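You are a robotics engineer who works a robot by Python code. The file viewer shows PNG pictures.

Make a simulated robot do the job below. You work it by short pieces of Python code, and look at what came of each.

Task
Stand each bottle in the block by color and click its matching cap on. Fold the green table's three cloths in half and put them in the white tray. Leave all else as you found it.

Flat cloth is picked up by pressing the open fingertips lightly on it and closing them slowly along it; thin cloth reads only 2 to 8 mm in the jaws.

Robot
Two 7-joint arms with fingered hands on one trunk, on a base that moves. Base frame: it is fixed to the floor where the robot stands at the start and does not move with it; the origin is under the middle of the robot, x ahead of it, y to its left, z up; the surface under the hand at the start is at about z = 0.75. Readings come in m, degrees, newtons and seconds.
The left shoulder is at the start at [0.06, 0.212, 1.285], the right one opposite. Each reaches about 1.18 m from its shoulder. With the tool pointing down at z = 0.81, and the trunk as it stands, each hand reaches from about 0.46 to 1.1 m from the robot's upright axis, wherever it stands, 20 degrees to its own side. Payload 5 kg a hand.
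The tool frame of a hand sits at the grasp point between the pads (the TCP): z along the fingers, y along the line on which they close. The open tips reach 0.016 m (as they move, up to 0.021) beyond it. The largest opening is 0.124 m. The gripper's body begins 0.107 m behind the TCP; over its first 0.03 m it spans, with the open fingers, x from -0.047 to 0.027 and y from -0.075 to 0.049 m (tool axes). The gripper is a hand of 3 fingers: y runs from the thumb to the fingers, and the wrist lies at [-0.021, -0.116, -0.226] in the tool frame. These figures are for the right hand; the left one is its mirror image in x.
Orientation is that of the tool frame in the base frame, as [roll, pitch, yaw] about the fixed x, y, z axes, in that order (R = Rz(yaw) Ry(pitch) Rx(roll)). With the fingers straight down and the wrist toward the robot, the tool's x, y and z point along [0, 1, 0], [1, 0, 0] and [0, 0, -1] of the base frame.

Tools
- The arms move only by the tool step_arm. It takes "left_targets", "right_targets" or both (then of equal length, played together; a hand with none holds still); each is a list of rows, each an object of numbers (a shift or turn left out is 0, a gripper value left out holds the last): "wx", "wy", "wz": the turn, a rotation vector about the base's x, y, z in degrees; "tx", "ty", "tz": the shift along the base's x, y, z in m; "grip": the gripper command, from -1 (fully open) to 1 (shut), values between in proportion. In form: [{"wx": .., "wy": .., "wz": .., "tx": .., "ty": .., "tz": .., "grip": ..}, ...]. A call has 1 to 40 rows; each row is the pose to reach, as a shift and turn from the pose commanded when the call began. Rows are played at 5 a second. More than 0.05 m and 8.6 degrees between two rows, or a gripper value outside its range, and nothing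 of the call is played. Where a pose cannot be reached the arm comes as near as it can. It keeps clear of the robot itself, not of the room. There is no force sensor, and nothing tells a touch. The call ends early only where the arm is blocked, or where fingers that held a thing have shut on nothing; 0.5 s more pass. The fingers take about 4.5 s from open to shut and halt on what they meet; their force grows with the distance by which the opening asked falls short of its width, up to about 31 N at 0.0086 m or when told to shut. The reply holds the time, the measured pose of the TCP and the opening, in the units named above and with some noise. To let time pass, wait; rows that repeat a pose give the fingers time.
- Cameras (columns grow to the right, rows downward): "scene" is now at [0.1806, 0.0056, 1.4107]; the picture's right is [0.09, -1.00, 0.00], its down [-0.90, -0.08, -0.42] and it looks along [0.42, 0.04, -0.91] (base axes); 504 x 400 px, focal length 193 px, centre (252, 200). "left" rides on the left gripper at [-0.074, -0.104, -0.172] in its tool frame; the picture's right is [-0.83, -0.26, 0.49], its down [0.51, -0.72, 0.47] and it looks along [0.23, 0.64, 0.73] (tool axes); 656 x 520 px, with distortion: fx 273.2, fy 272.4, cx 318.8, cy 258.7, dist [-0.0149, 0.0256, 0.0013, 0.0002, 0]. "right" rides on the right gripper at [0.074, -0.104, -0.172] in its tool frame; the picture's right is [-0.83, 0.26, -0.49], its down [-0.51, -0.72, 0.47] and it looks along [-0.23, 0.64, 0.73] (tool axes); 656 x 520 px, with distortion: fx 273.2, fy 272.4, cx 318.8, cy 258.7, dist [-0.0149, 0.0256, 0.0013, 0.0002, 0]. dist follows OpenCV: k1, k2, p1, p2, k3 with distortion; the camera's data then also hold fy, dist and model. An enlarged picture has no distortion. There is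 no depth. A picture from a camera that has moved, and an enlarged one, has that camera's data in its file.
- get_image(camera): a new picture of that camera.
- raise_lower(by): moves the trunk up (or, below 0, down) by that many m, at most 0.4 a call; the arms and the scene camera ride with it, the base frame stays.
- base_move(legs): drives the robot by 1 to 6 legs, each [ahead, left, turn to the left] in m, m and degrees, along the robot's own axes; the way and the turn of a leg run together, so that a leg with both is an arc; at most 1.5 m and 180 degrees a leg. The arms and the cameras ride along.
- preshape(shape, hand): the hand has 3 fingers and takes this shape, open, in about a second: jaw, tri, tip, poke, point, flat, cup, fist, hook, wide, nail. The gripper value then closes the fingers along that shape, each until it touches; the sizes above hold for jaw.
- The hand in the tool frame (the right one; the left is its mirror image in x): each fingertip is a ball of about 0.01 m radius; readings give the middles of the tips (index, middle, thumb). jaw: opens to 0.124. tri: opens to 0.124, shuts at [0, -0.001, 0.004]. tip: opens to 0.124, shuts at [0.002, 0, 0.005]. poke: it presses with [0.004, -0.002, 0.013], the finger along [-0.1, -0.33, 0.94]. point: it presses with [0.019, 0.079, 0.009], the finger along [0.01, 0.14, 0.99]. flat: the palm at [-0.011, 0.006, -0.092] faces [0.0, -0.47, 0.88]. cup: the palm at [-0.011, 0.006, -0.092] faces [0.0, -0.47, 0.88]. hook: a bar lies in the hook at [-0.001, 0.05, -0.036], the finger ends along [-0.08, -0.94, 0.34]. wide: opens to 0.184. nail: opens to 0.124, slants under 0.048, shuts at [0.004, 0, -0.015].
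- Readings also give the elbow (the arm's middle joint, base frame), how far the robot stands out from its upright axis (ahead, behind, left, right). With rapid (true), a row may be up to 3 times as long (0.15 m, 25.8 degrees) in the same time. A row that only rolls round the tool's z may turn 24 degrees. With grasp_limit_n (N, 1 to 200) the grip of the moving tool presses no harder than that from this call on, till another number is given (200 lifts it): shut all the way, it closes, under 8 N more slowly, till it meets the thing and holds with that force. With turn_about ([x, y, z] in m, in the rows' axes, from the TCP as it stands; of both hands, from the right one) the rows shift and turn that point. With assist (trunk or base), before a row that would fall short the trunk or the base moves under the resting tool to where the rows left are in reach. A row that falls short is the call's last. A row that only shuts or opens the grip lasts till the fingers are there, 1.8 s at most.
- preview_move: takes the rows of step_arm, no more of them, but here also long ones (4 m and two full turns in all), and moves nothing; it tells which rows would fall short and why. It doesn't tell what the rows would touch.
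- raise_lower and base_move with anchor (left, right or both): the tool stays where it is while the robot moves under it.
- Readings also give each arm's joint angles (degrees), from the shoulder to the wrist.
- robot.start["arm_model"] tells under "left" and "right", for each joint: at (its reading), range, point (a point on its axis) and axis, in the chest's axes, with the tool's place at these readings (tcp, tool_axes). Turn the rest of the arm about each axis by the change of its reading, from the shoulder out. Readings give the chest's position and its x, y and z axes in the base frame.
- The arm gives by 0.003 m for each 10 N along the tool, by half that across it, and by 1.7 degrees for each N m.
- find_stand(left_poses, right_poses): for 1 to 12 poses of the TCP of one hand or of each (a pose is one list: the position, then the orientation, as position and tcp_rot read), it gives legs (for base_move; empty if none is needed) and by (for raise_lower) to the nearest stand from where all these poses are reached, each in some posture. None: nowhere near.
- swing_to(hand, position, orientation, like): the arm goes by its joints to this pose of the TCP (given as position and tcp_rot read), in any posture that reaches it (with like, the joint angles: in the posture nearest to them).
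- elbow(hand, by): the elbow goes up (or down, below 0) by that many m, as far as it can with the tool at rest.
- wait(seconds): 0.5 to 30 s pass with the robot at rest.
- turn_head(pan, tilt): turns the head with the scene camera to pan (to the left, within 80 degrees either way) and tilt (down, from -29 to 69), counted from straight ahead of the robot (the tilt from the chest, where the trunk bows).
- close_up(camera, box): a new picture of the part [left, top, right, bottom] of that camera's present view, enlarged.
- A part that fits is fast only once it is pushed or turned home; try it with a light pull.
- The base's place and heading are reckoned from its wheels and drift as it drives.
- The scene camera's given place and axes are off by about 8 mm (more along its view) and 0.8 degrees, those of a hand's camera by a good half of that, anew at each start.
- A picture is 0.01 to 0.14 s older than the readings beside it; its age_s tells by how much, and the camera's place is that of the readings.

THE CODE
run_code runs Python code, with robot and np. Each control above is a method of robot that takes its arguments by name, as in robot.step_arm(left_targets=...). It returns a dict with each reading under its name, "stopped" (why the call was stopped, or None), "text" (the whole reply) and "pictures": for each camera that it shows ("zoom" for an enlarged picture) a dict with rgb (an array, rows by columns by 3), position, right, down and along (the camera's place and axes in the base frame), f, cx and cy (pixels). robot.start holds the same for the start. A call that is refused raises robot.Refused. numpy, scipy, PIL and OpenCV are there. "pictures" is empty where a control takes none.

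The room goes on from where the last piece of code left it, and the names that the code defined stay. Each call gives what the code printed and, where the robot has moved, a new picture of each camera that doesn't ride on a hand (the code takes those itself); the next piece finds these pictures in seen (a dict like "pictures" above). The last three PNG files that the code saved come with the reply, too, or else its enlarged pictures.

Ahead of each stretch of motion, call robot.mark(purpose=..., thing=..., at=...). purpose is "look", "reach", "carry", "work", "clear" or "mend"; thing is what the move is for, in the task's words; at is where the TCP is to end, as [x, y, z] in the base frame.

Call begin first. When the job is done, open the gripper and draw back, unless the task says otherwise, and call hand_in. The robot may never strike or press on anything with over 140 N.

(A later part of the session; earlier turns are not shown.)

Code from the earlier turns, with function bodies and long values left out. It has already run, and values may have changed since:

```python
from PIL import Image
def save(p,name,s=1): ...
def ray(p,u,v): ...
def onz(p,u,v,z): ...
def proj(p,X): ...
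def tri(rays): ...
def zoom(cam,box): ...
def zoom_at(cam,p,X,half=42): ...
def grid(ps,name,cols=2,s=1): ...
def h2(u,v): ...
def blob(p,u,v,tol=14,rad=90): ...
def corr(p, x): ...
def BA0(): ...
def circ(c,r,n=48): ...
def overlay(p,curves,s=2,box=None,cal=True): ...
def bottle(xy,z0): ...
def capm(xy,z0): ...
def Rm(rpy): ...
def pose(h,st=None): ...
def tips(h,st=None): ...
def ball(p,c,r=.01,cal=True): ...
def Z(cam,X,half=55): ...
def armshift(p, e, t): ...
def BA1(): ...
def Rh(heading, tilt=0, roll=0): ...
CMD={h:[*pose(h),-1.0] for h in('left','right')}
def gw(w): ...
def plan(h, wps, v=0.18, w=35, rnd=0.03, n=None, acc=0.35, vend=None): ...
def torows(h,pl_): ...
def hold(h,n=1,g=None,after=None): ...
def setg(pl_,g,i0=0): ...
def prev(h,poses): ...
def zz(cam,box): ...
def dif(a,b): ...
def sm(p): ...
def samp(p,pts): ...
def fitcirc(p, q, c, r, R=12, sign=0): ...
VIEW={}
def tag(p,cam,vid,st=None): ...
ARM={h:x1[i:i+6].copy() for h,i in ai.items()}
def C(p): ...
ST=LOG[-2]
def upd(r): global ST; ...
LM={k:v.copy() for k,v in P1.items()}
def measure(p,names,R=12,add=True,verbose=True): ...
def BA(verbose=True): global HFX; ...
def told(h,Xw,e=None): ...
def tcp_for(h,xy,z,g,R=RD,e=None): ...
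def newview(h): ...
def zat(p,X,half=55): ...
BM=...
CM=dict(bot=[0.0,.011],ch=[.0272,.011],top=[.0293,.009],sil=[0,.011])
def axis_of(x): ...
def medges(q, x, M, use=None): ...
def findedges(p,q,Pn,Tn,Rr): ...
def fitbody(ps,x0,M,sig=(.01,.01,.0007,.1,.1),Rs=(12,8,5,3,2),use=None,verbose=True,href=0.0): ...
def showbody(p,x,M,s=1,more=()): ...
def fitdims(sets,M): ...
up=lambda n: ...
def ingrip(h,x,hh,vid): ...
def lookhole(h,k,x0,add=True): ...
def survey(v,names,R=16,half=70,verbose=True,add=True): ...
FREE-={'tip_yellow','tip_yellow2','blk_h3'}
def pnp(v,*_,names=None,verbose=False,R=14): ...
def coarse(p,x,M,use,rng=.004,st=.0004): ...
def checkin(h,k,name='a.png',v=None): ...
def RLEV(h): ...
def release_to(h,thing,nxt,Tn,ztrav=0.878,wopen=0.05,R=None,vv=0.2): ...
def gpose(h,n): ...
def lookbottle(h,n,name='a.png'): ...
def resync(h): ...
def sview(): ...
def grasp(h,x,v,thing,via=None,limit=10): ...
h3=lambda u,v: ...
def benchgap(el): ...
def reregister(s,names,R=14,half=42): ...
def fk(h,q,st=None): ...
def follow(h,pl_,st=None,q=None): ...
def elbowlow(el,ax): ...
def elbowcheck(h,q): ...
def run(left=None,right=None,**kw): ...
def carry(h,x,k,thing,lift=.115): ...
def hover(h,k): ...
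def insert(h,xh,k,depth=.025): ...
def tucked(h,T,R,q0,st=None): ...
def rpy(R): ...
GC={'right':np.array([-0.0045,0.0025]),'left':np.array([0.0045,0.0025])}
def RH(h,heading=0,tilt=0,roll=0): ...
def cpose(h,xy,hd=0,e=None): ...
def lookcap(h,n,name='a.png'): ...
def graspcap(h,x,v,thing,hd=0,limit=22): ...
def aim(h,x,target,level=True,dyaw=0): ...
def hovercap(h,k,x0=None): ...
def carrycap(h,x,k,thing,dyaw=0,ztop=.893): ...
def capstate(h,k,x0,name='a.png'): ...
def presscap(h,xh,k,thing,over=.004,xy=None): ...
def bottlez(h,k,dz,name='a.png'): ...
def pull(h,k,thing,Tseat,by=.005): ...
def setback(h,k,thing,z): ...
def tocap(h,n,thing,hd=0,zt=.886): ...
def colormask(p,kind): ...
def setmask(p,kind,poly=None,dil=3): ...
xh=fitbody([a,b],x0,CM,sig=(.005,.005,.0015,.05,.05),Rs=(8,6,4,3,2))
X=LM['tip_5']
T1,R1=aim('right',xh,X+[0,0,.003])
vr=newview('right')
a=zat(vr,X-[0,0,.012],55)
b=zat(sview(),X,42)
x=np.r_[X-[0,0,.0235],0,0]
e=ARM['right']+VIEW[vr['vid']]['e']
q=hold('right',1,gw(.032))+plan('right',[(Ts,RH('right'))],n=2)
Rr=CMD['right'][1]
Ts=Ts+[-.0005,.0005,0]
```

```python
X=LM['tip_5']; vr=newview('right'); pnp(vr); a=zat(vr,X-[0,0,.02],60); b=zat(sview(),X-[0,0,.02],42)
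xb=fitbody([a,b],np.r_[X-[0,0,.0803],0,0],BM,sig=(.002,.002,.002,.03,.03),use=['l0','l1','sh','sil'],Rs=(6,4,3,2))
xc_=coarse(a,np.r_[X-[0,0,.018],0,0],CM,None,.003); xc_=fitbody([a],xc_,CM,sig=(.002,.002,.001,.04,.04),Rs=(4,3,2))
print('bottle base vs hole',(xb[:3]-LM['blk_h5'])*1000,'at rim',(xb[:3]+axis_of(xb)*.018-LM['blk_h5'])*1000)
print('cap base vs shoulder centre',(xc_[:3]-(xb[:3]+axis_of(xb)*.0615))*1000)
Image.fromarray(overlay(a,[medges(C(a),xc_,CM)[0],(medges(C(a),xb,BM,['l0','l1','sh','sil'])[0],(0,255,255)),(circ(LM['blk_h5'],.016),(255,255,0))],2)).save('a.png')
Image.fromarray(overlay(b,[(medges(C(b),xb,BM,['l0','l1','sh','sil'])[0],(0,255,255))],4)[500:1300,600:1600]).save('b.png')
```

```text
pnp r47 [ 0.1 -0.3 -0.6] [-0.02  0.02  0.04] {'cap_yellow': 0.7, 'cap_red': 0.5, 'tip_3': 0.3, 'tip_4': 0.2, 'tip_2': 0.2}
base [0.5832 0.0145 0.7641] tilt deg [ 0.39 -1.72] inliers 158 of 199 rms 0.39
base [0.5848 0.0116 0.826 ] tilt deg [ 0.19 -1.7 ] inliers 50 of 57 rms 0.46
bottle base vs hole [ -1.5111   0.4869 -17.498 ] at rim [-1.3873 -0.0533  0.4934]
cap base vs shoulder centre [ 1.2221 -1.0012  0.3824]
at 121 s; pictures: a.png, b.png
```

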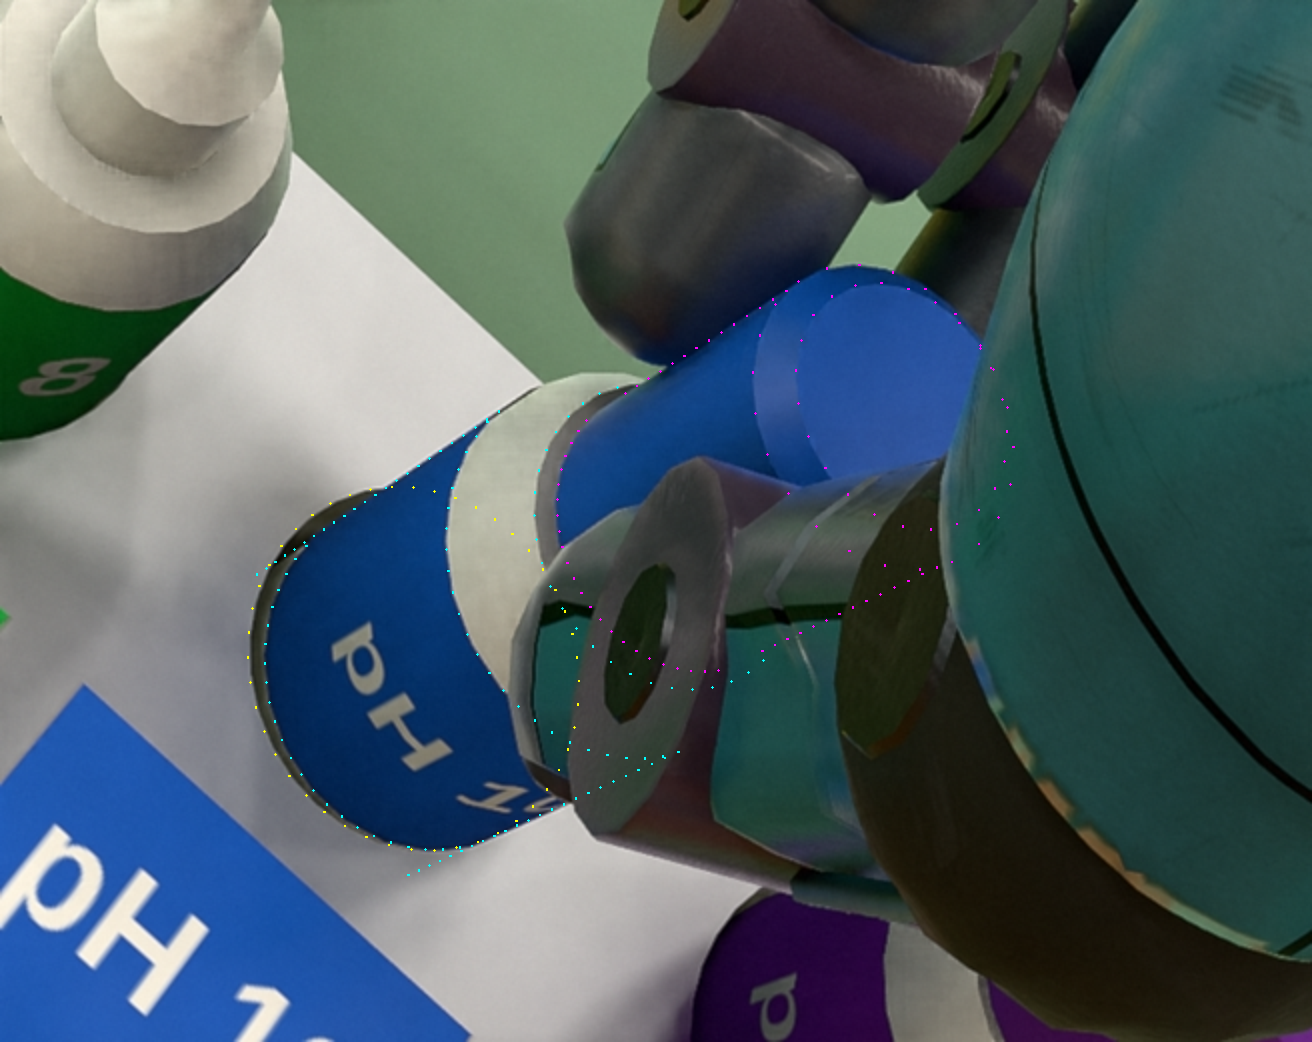

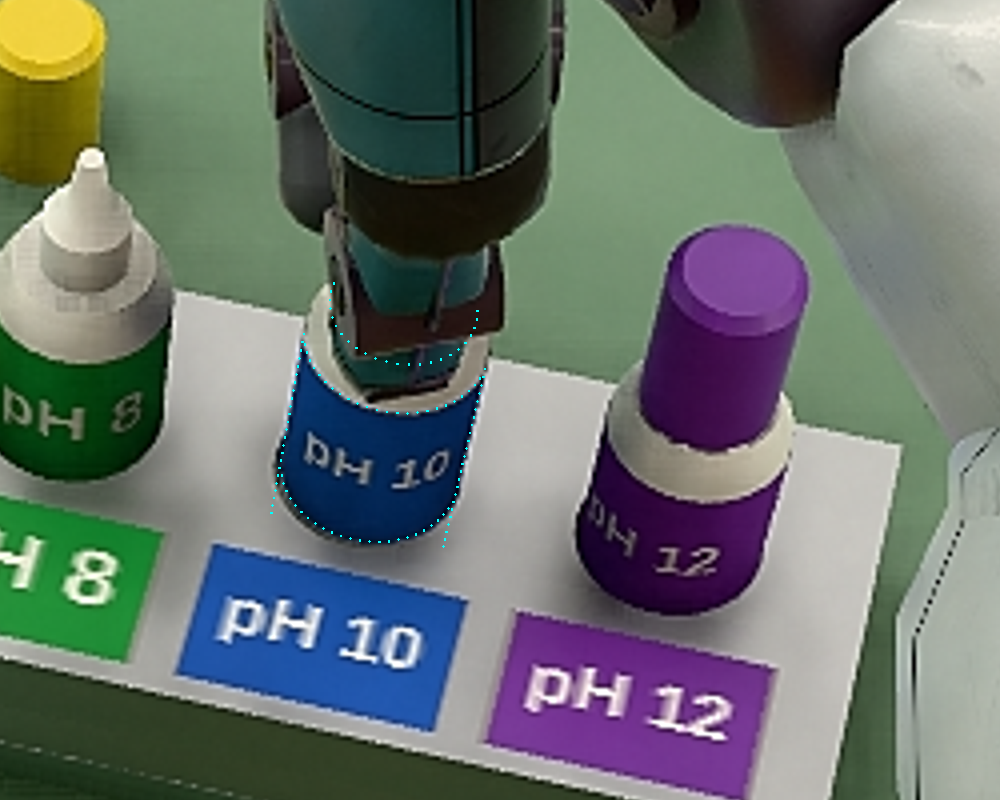

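```python
setback('right',5,'blue cap',.0055)
xc,v=tocap('right','cap_green','green cap')
b=zat(sview(),LM['tip_5']-[0,0,.02],42); save(b,'b.png',2)
```

```text
elbow right gap 0.406 low 0.797 [ 0.1551 -0.2461  0.8689]
  elbow right gap 0.210 low 0.799 [-0.02   -0.3894  0.8985]
right t 125.7 rows 13 at [ 0.4884 -0.2064  0.8018] err mm [-0.1 -0.1  0.1] deg [-0.1  0.1  0.1] w 0.0377
pnp r48 [-0.  -0.3 -0.4] [-0.04  0.03 -0.02] {'cap_yellow': 0.1}
base [ 0.4902 -0.211   0.7487] tilt deg [0.   0.05] inliers 71 of 74 rms 0.27
vs map mm [-0.0789 -0.0447]
at 126 s; pictures: scene, a.png, b.png
```

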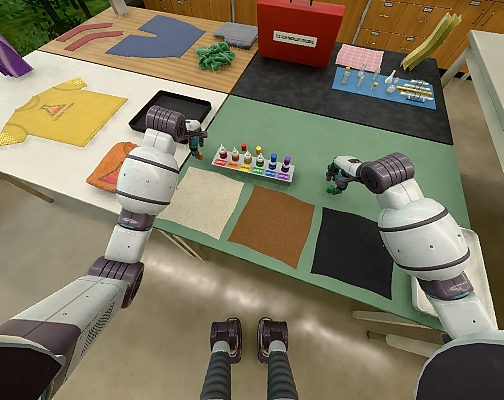

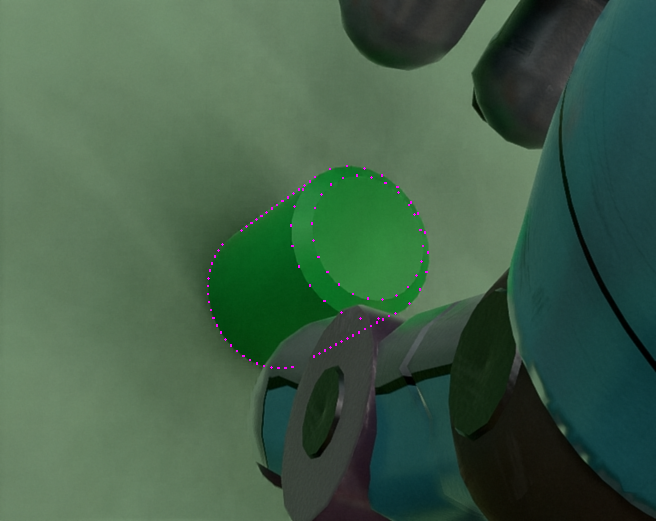

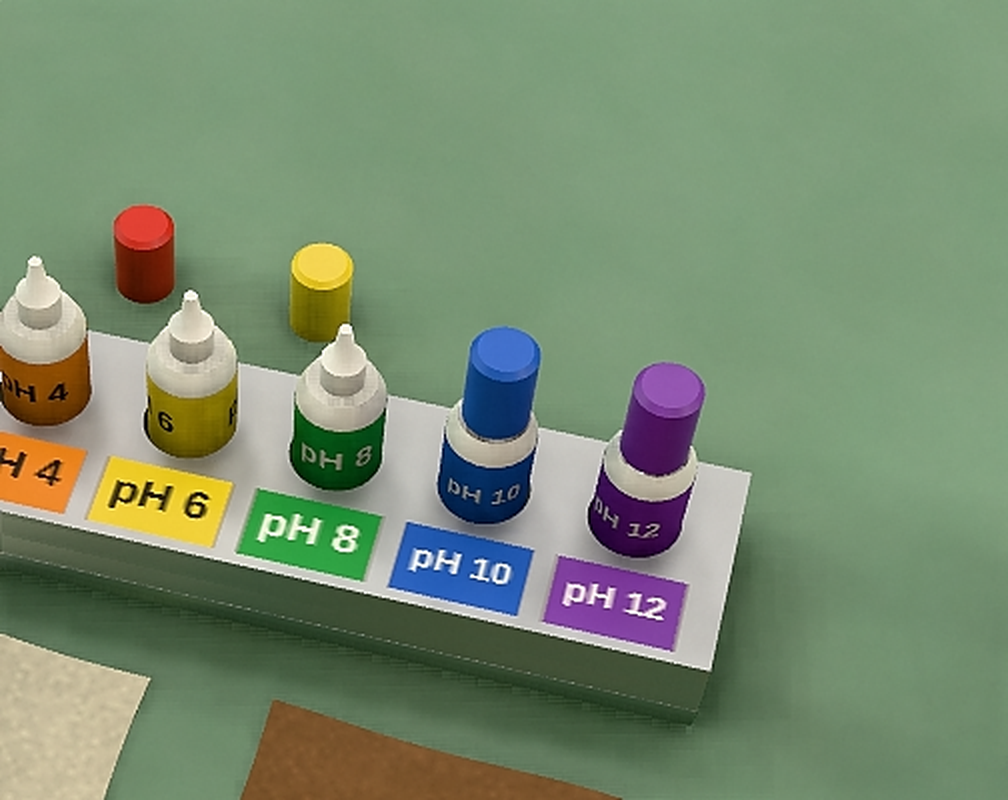

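```python
FREE.discard('cap_green')
def okgrip(h):
    f=np.array(ST[h+'_fingertips']); return 0.008<ST[h+'_grip_width']<0.018 and abs(f[0,1]-f[1,1])<.005
x2=graspcap('right',xc,v,'green cap',0,limit=15)
assert okgrip('right') and np.abs(x2[3:]).max()<.12
xh,xbt=carrycap('right',x2,4,'green cap'); print(ST['right_fingertips'])
```

```text
elbow right gap 0.215 low 0.817 [-0.0292 -0.3826  0.8932]
right t 126.8 rows 3 at [ 0.4887 -0.2068  0.7738] err mm [-0.  -0.5  0.3] deg [-0.2  0.1 -0. ] w 0.0377
right t 128.5 rows 1 at [ 0.4885 -0.2064  0.7731] err mm [-0.2 -0.1 -0.4] deg [-0.2  0.1 -0. ] w 0.0116
pnp r49 [0. 0. 0.] [0. 0. 0.] {}
base [ 0.4914 -0.2094  0.7489] tilt deg [ 0.92 -0.67] inliers 61 of 72 rms 0.42
in grip [-0.0031  0.0043  0.005 ] [[0.0082, 0.0167, 0.0055], [-0.0159, 0.0111, 0.0057], [0.0012, -0.0171, 0.0033]]
Traceback (most recent call last):
  File "code70", line 6, in <module>
    assert okgrip('right') and np.abs(x2[3:]).max()<.12
           ^^^^^^^^^^^^^^^^^^^^^^^^^^^^^^^^^^^^^^^^^^^^
AssertionError
at 129 s; pictures: scene, a.png
```

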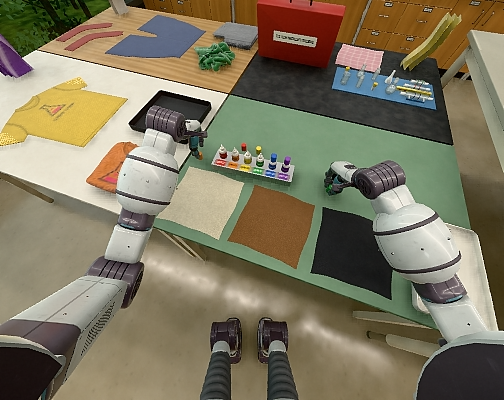

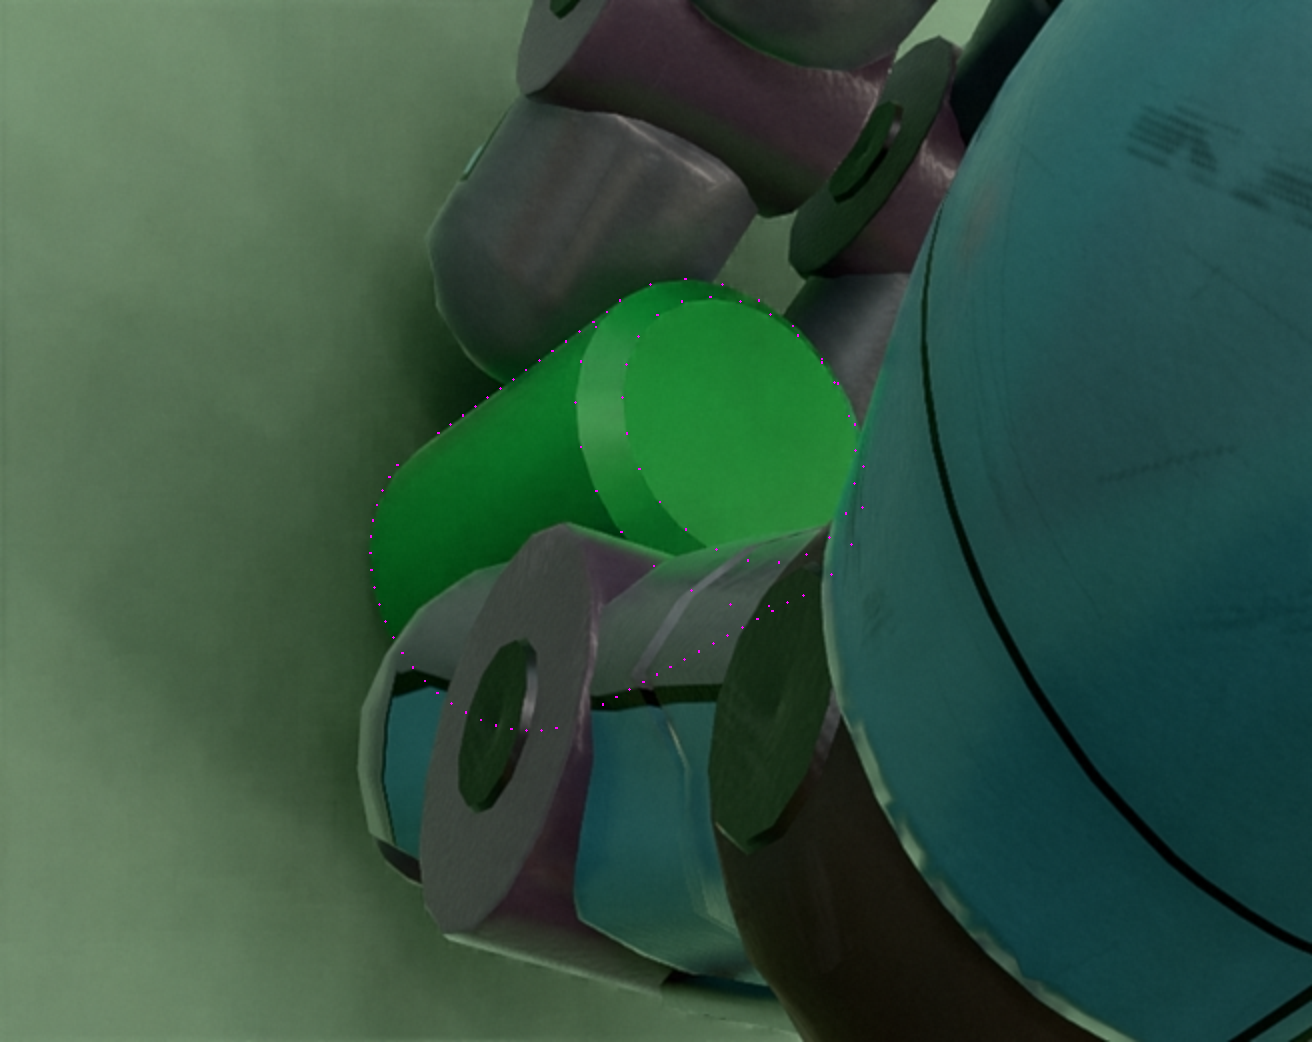

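```python
xh,xbt=carrycap('right',x2,4,'green cap'); print(ST['right_fingertips'])
```

```text
elbow right gap 0.211 low 0.805 [ 0.1914 -0.212   0.8771]
right t 132.1 rows 16 at [0.5952 0.0671 0.8717] err mm [ 0.2  0.2 -0.4] deg [0.1 0.1 0. ] w 0.0116
pnp r50 [ 0.4 -0.2 -0.7] [-0.03  0.02  0.02] {'cap_yellow': 0.7, 'tip_3': 0.3, 'cap_red': 0.5, 'cap_orange': 0.2, 'tip_2': 0.2}
base [0.5976 0.0645 0.8479] tilt deg [ 0.56 -0.56] inliers 62 of 78 rms 0.45
base [0.5982 0.064  0.7588] tilt deg [-0.01 -0.05] inliers 84 of 96 rms 0.42
in grip [-0.002   0.0037  0.0039] cap to tip mm [-0.6489  0.8915  3.8976] bottle seen vs map [-0.0114  0.337 ]
[[0.0089, 0.0163, 0.0041], [-0.0159, 0.0111, 0.0057], [0.0, -0.0169, 0.0027]]
at 132 s; pictures: scene, a.png
```

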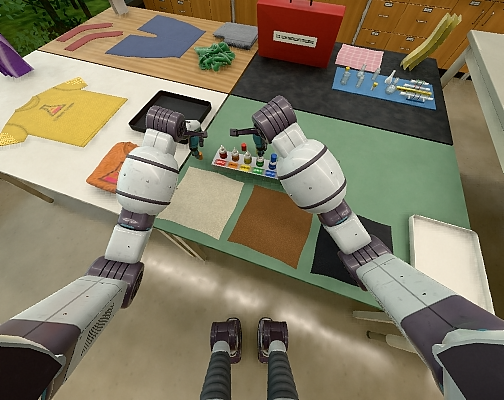

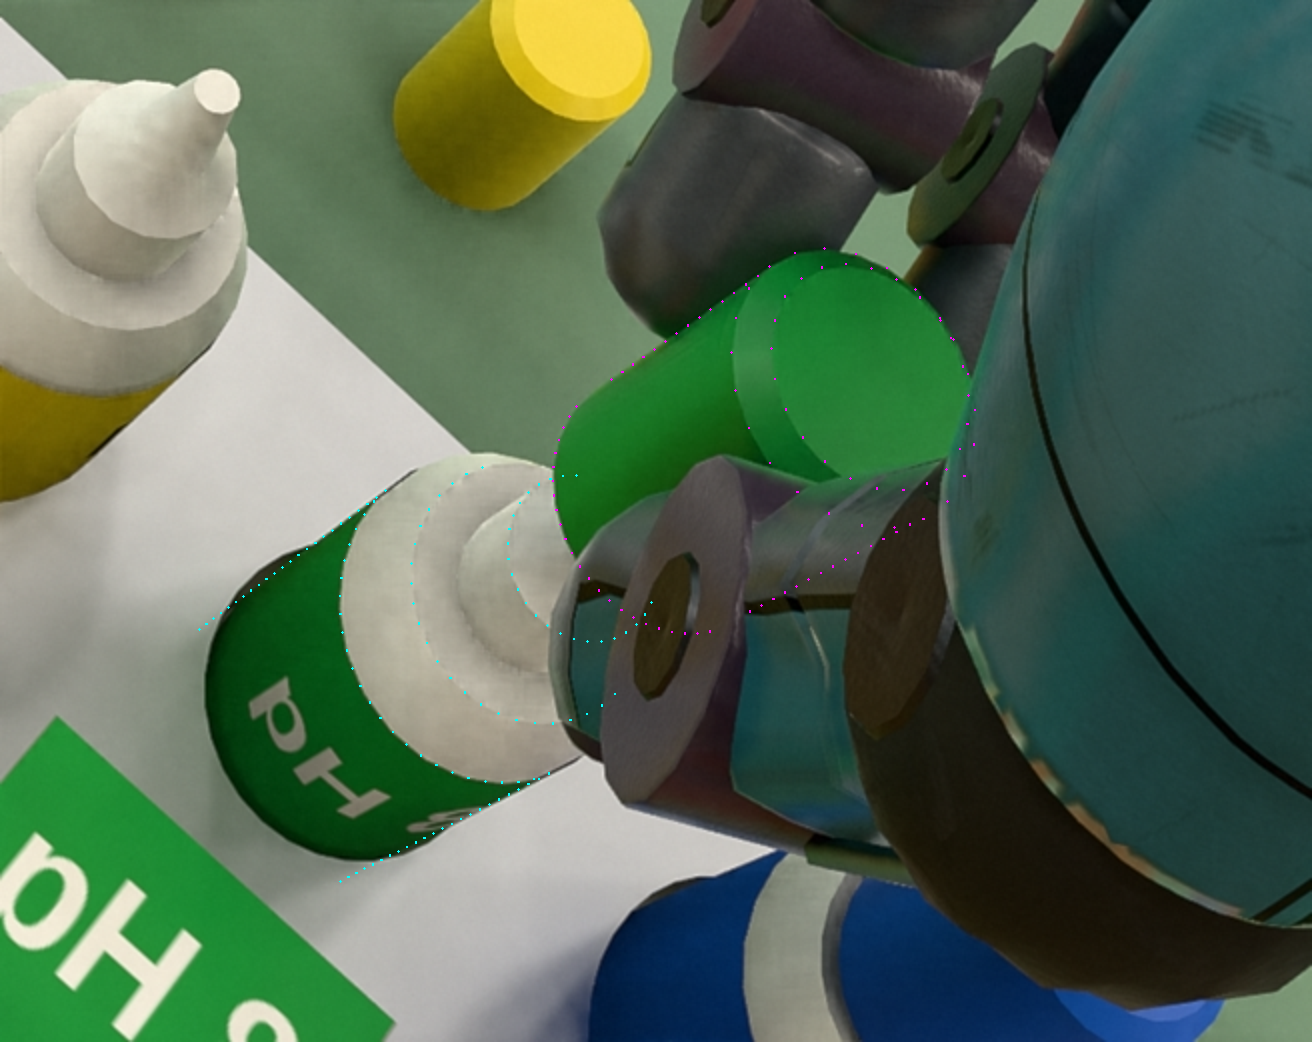

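```python
def presscap(h,xh,k,thing,xy=None,over=.0076,limit=20):
    X=LM['tip_%d'%k].copy()
    if xy is not None: X[:2]=xy
    T1,R1=aim(h,xh,X); Ts=T1-[0,0,.0235]
    robot.mark(purpose='work',thing=thing,at=Ts.tolist())
    ds=[.0235,.018,.012,.006,.002,-.001,-.0035,-.0058,-over]
    run(**{h:[[Ts+[0,0,d],R1,1.0] for d in ds]},grasp_limit_n=limit); print(ST[h+'_fingertips']); return Ts
Ts=presscap('right',xh,4,'green cap',xy=(xbt[:2]+LM['tip_4'][:2])/2)
z=pull('right',4,'green cap',Ts,by=.005)
```

```text
elbow right gap 0.442 low 0.798 [ 0.1744 -0.2146  0.869 ]
right t 134.1 rows 9 at [0.5956 0.0672 0.8438] err mm [-0.   0.6  7.2] deg [ 0.2 -0.2  0. ] w 0.0105
[[0.0095, 0.0148, 0.0038], [-0.0159, 0.0111, 0.0057], [0.0001, -0.0162, 0.0031]]
  elbow right gap 0.444 low 0.798 [ 0.1788 -0.212   0.8714]
right t 135.2 rows 3 at [0.5952 0.0666 0.8494] err mm [-0.4  0.   0.2] deg [0.1 0.1 0. ] w 0.0112
pnp r51 [ 0.2 -0.1 -0.9] [-0.02  0.01  0.03] {'cap_yellow': 0.9, 'tip_3': 0.3, 'cap_red': 0.6, 'cap_orange': 0.1, 'tip_2': 0.3}
bottle raised by mm 3.0
at 135 s; pictures: scene, a.png
```

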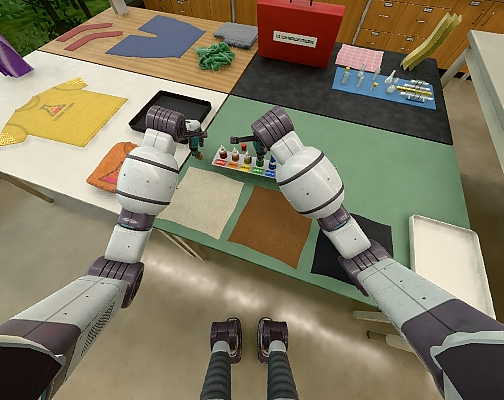

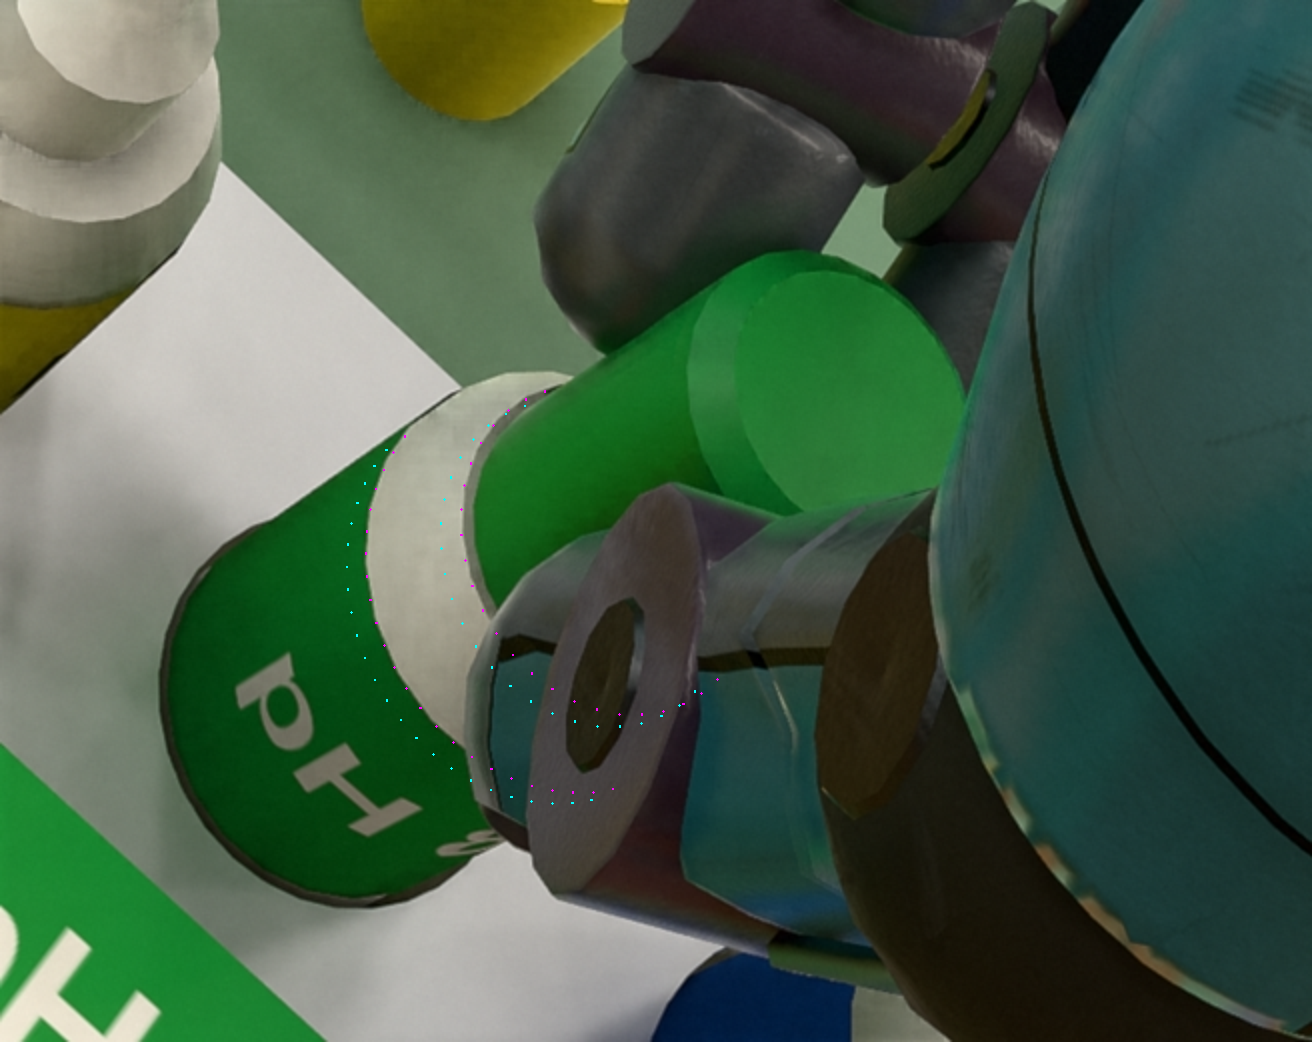

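```python
setback('right',4,'green cap',.0045)
xc,v=tocap('right','cap_yellow','yellow cap',hd=30); save(v,'r.png',1)
```

```text
elbow right gap 0.445 low 0.799 [ 0.1772 -0.2123  0.8697]
  elbow right gap 0.445 low 0.802 [ 0.2326 -0.2319  0.9094]
right t 139.6 rows 11 at [0.686  0.0692 0.8017] err mm [-0.2 -0.5 -0. ] deg [-0.1 -0.1  0.1] w 0.0388
pnp r52 [ 0.2 -1.4 -1.1] [-0.01  0.05  0.03] {'tip_3': 0.4, 'tip_2': 0.4, 'cap_orange': 0.1, 'cap_red': 0.4}
base [0.689  0.0669 0.7488] tilt deg [ 0.04 -0.1 ] inliers 79 of 80 rms 0.42
vs map mm [-0.6421  0.0175]
at 140 s; pictures: scene, a.png, r.png
```

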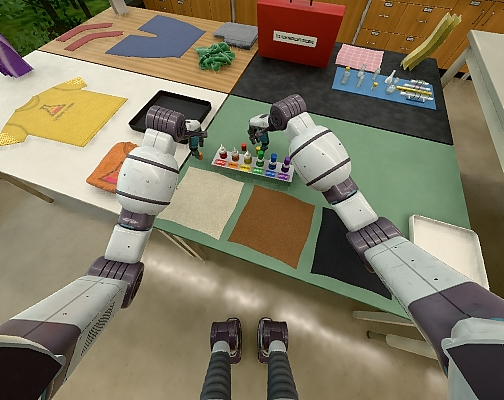

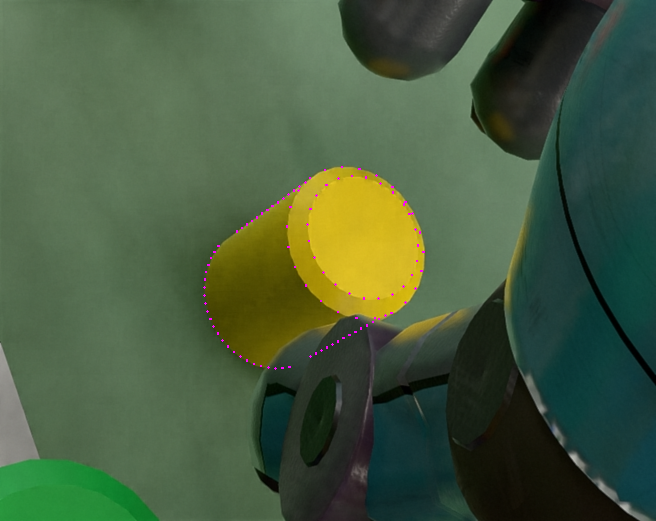

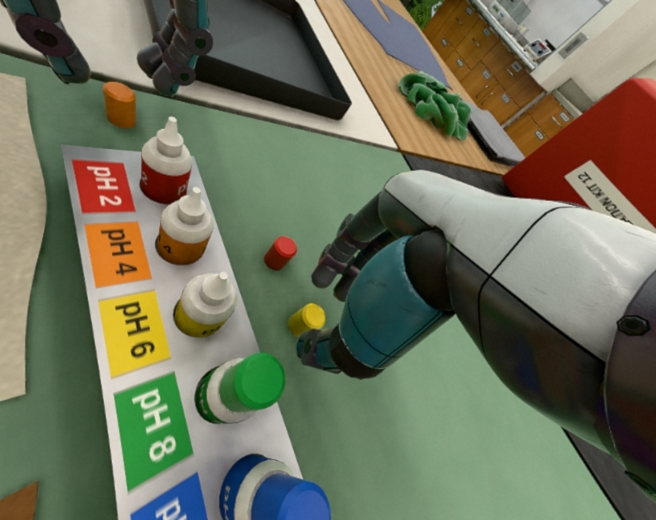

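```python
X=LM['blk_h1']+[0,0,.0623]; rays=[]
for vv in (sview(),v):
    p=zat(vv,X,42 if vv['cam']=='scene' else 55); f=fitcirc(p,C(p),X,.00204,16,-1); print(f)
    if f and f[2]>.6: rays.append(ray(C(p),*f[0]))
Y,e=tri(rays); print(Y,(Y-LM['blk_h1'])*1000,e); LM['tip_1']=Y; FREE.add('tip_1')
FREE.discard('cap_yellow')
def okgrip(h):
    f=np.array(ST[h+'_fingertips']); return 0.008<ST[h+'_grip_width']<0.018 and -.004<f[0,1]-f[1,1]<.007
x2=graspcap('right',xc,v,'yellow cap',30,limit=15)
assert okgrip('right') and np.abs(x2[3:]).max()<.12
xh,xbt=carrycap('right',x2,3,'yellow cap',dyaw=-22); print(ST['right_fingertips'])
```

```text
(array([249.1344, 197.5702]), np.float64(-0.015186644130020154), np.float64(1.0))
(array([329.8566, 254.5079]), np.float64(-0.01037555457533503), np.float64(1.0))
[0.6404 0.2158 0.8438] [ 0.8051  0.8284 62.2256] [3.121282791471192e-05, 3.12128279148857e-05]
  elbow right gap 0.447 low 0.828 [ 0.2237 -0.2263  0.9013]
right t 140.6 rows 3 at [0.6852 0.0708 0.7741] err mm [-0.4  0.  -0.1] deg [-0.  -0.1  0.1] w 0.0388
right t 142.5 rows 1 at [0.6857 0.0706 0.7742] err mm [ 0.1 -0.2 -0. ] deg [-0.  -0.1 -0. ] w 0.0126
pnp r53 [ 0.1 -1.3 -1.2] [-0.01  0.09  0.01] {'cap_red': 0.6, 'cap_orange': 0.2, 'tip_1': 0.1, 'tip_3': 0.6, 'tip_2': 0.6}
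base [0.6885 0.0675 0.7489] tilt deg [ 1.11 -0.19] inliers 63 of 75 rms 0.46
in grip [-0.0038  0.003   0.0044] [[0.0094, 0.0149, 0.0055], [-0.0158, 0.0136, 0.0053], [-0.0006, -0.0167, 0.0034]]
  elbow right gap 0.447 low 0.813 [ 0.2138 -0.1874  0.8846]
right t 144.9 rows 10 at [0.6106 0.1177 0.8731] err mm [ 0.1 -0.3  0. ] deg [-0.1 -0.   0. ] w 0.0122
pnp r54 [-0.1 -0.5 -0.3] [ 0.    0.03 -0.03] {'tip_2': 0.1, 'cap_red': 0.2, 'tip_1': 0.2}
base [0.6135 0.1133 0.8475] tilt deg [-0.08 -1.47] inliers 59 of 77 rms 0.43
base [0.6118 0.1134 0.7587] tilt deg [ 0.05 -0.08] inliers 88 of 103 rms 0.45
in grip [-0.0049  0.0037  0.0057] cap to tip mm [1.2458 0.0505 3.627 ] bottle seen vs map [-0.4265  0.1612]
[[0.0086, 0.0138, 0.0044], [-0.016, 0.0125, 0.0047], [0.0005, -0.018, 0.0035]]
at 145 s; pictures: scene, a.png
```

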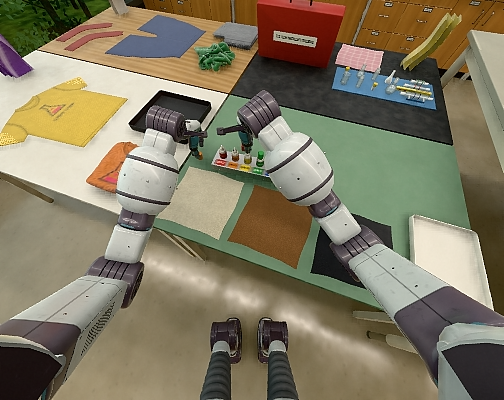

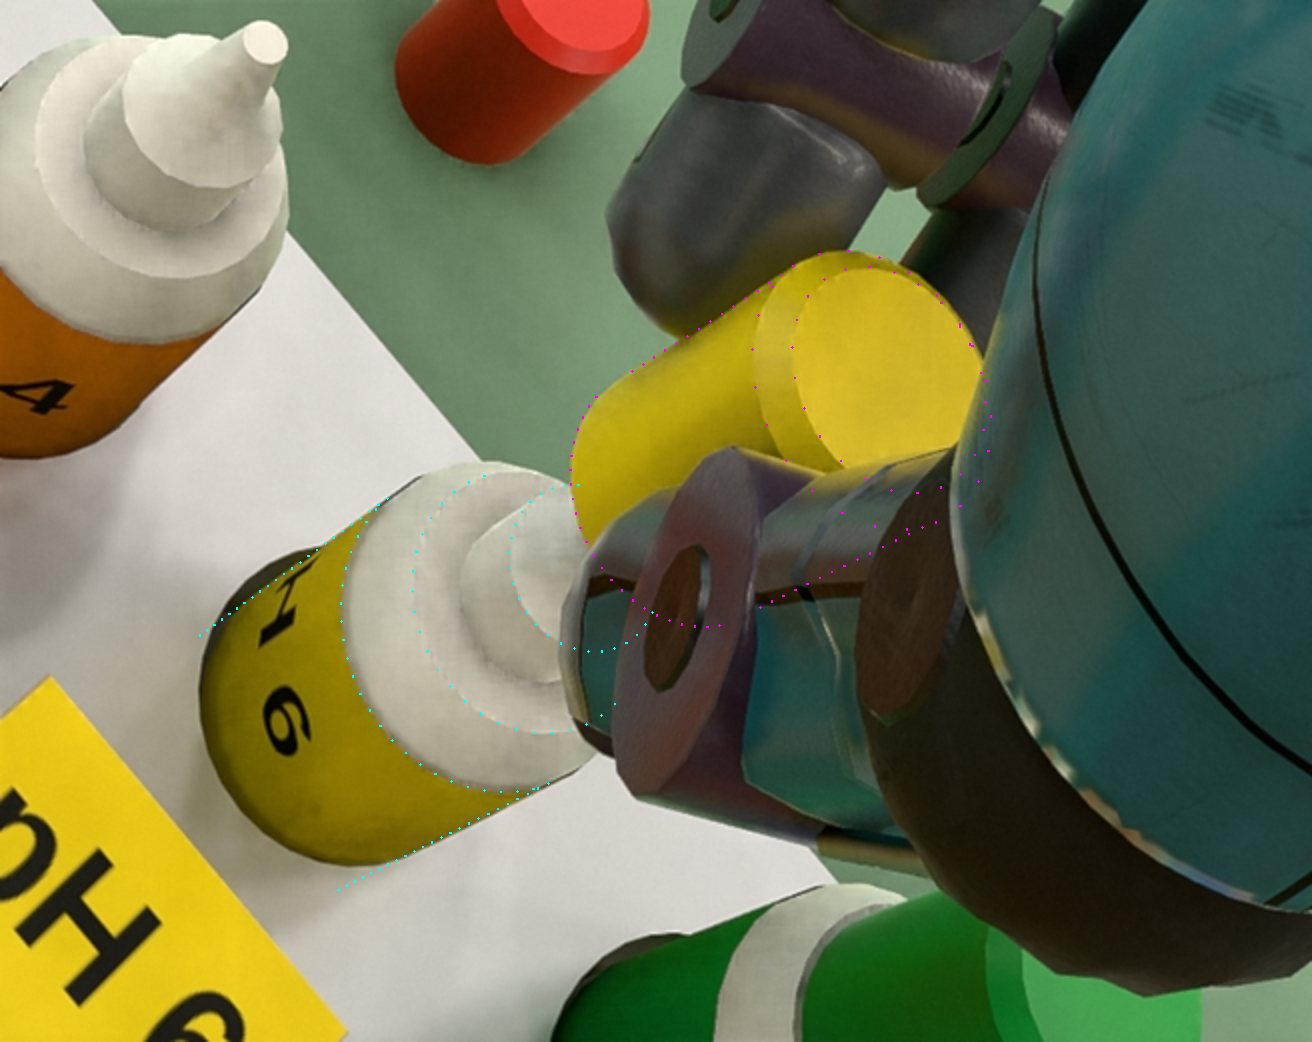

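```python
Ts=presscap('right',xh,3,'yellow cap',xy=(xbt[:2]+LM['tip_3'][:2])/2)
z=pull('right',3,'yellow cap',Ts,by=.005)
```

```text
elbow right gap 0.473 low 0.807 [ 0.2029 -0.1912  0.8791]
right t 146.9 rows 9 at [0.6098 0.1183 0.8441] err mm [ 0.6 -0.   5.8] deg [-0.  -0.3 -0.1] w 0.0126
[[0.0089, 0.0138, 0.004], [-0.0163, 0.0135, 0.0039], [0.0006, -0.0174, 0.0026]]
  elbow right gap 0.475 low 0.808 [ 0.207  -0.1886  0.8817]
right t 147.9 rows 3 at [0.6095 0.1183 0.8511] err mm [ 0.3 -0.   0.2] deg [-0.  -0.1 -0. ] w 0.0119
pnp r55 [-0.1 -0.5 -0.4] [ 0.    0.02 -0.02] {'tip_2': 0.1, 'cap_red': 0.1, 'tip_1': 0.2}
bottle raised by mm 5.0
at 148 s; pictures: scene, a.png
```

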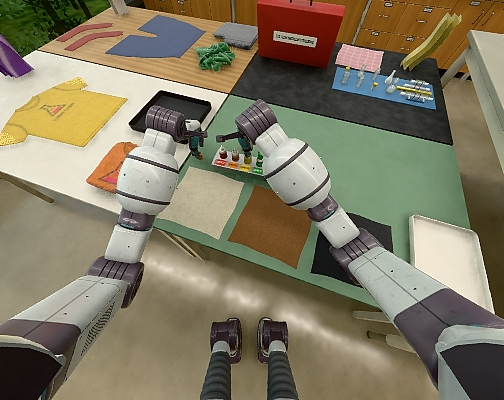

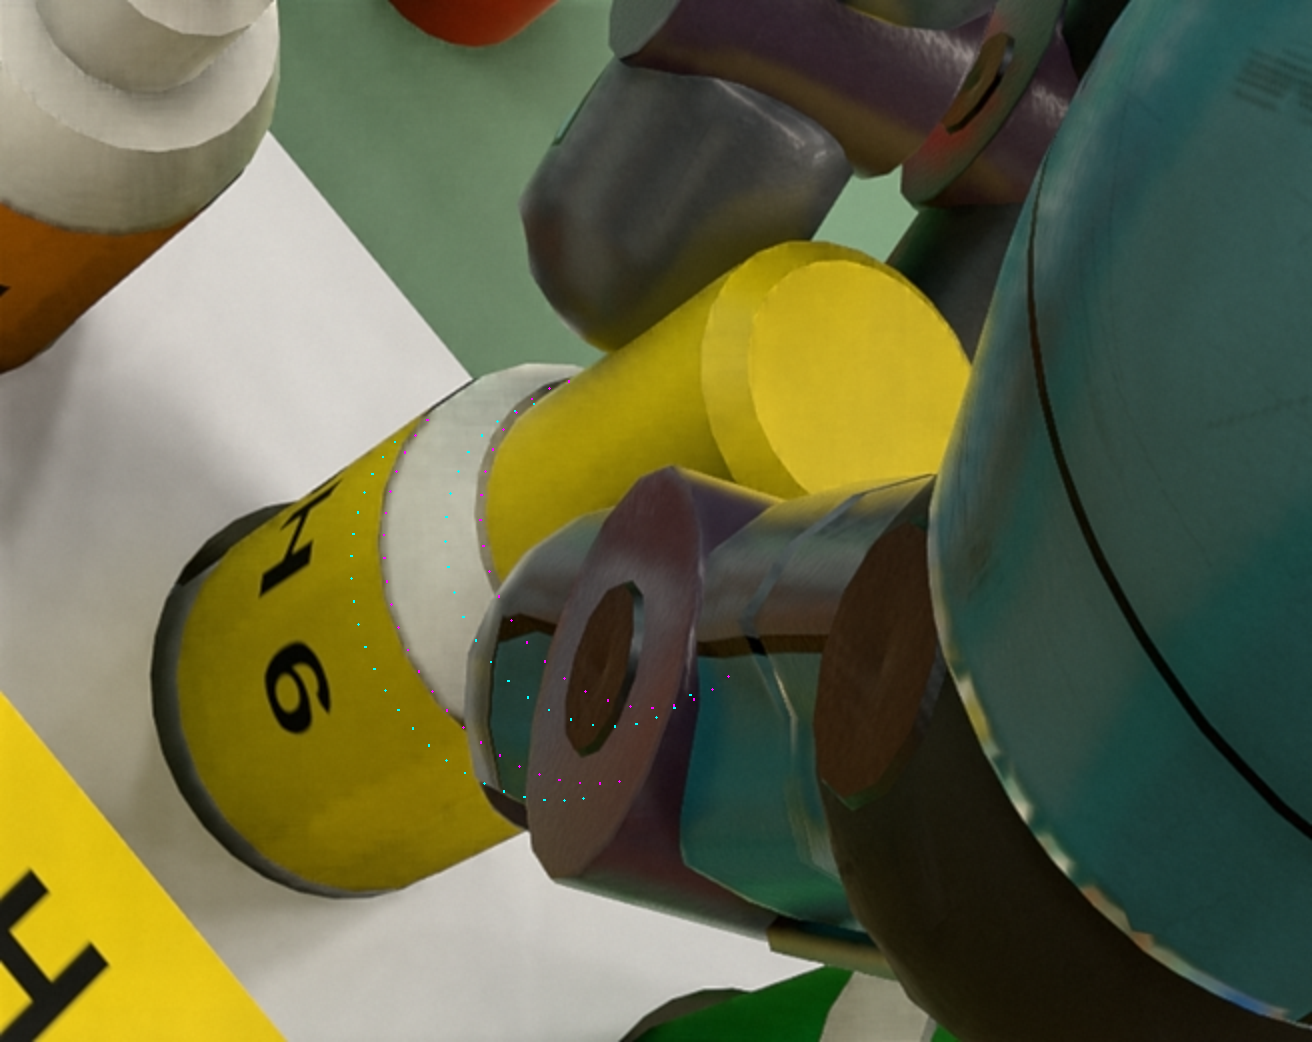

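```python
setback('right',3,'yellow cap',.0055)
p0,R0,_=CMD['right']; W=np.array([0.585,-0.12,0.895])
robot.mark(purpose='clear',thing='yellow cap',at=W.tolist())
q=plan('right',[(np.r_[p0[:2],.897],R0),(W,RH('right',0))],v=.18,rnd=.025); setg(q,gw(.05),5)
run(right=q)
xc,v=lookcap('left','cap_orange')
b=zat(sview(),LM['tip_3']-[0,0,.02],42); save(b,'b.png',2)
```

```text
elbow right gap 0.476 low 0.808 [ 0.205  -0.1891  0.8798]
  elbow right gap 0.313 low 0.812 [ 0.1361 -0.338   0.9028]
right t 152.3 rows 11 at [ 0.585  -0.1198  0.8953] err mm [0.  0.2 0.3] deg [ 0.  -0.1  0.1] w 0.049
pnp l56 [0.9 0.3 0.4] [0.08 0.01 0.09] {'tip_2': 0.2, 'cap_red': 0.4, 'tip_1': 0.3}
base [0.6577 0.3221 0.7488] tilt deg [-0.03  0.06] inliers 81 of 86 rms 0.41
vs map mm [-0.1805 -0.0572]
at 152 s; pictures: scene, a.png, b.png
```

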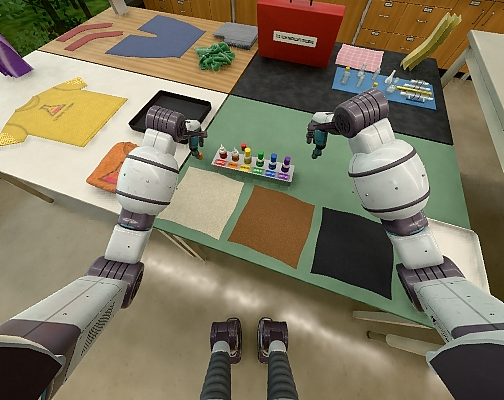

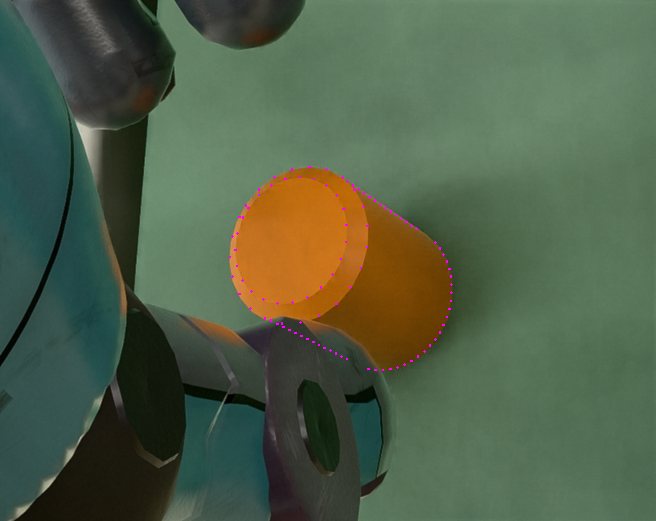

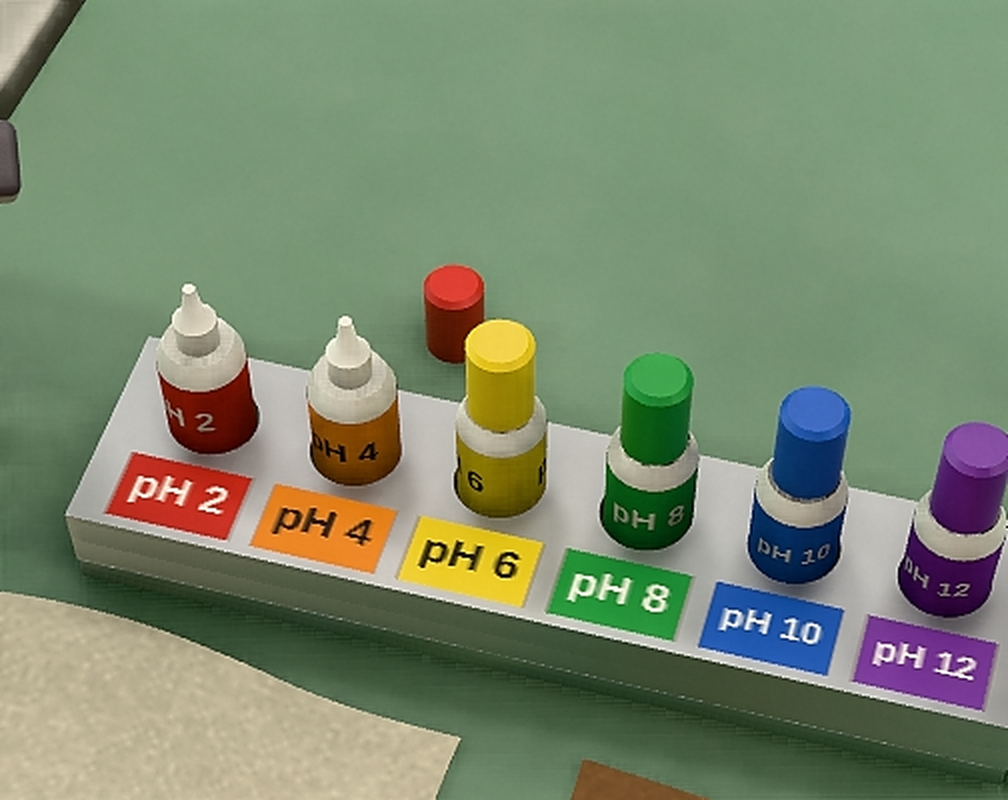

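```python
FREE.discard('cap_orange'); GC['left']=np.array([0.0038,0.0024])
x2=graspcap('left',xc,v,'orange cap',0,limit=15)
assert okgrip('left') and np.abs(x2[3:]).max()<.12
xh,xbt=carrycap('left',x2,2,'orange cap',dyaw=-5,ztop=.89); print(ST['left_fingertips'])
```

```text
elbow left gap 1.060 low 0.790 [0.1331 0.4533 0.8573]
left t 153.5 rows 4 at [0.6538 0.3175 0.7684] err mm [-0.   0.2 -0.6] deg [ 0.2 -0.2 -0. ] w 0.0401
left t 155.4 rows 1 at [0.6541 0.3175 0.7687] err mm [ 0.3  0.2 -0.3] deg [ 0.2 -0.2 -0. ] w 0.0116
pnp l57 [0.9 0.5 0.3] [0.14 0.06 0.13] {'cap_red': 0.5, 'tip_1': 0.3, 'tip_2': 0.1}
base [0.6603 0.3224 0.7493] tilt deg [ 1.65 -0.11] inliers 65 of 76 rms 0.48
in grip [0.0039 0.0054 0.0042] [[-0.0081, 0.0172, 0.0047], [0.0171, 0.015, 0.0051], [-0.0009, -0.0151, 0.0028]]
  elbow left gap 1.008 low 0.791 [0.1734 0.3852 0.8593]
left t 158.2 rows 12 at [0.6199 0.1597 0.8665] err mm [ 0.6 -0.  -0.6] deg [-0.2 -0.   0.2] w 0.0116
pnp l58 [0.4 0.5 0.4] [ 0.01 -0.02  0.02] {'cap_red': 0.2}
base [0.6253 0.1637 0.8478] tilt deg [-0.75  1.25] inliers 67 of 76 rms 0.44
base [0.6259 0.1644 0.7586] tilt deg [ 0.06 -0.06] inliers 74 of 95 rms 0.42
in grip [0.0035 0.0044 0.0039] cap to tip mm [-1.1458 -0.3145  3.9162] bottle seen vs map [-0.5759  0.3434]
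[[-0.0082, 0.0155, 0.0041], [0.0147, 0.0135, 0.0053], [-0.0004, -0.0162, 0.0032]]
at 158 s; pictures: scene, a.png
```

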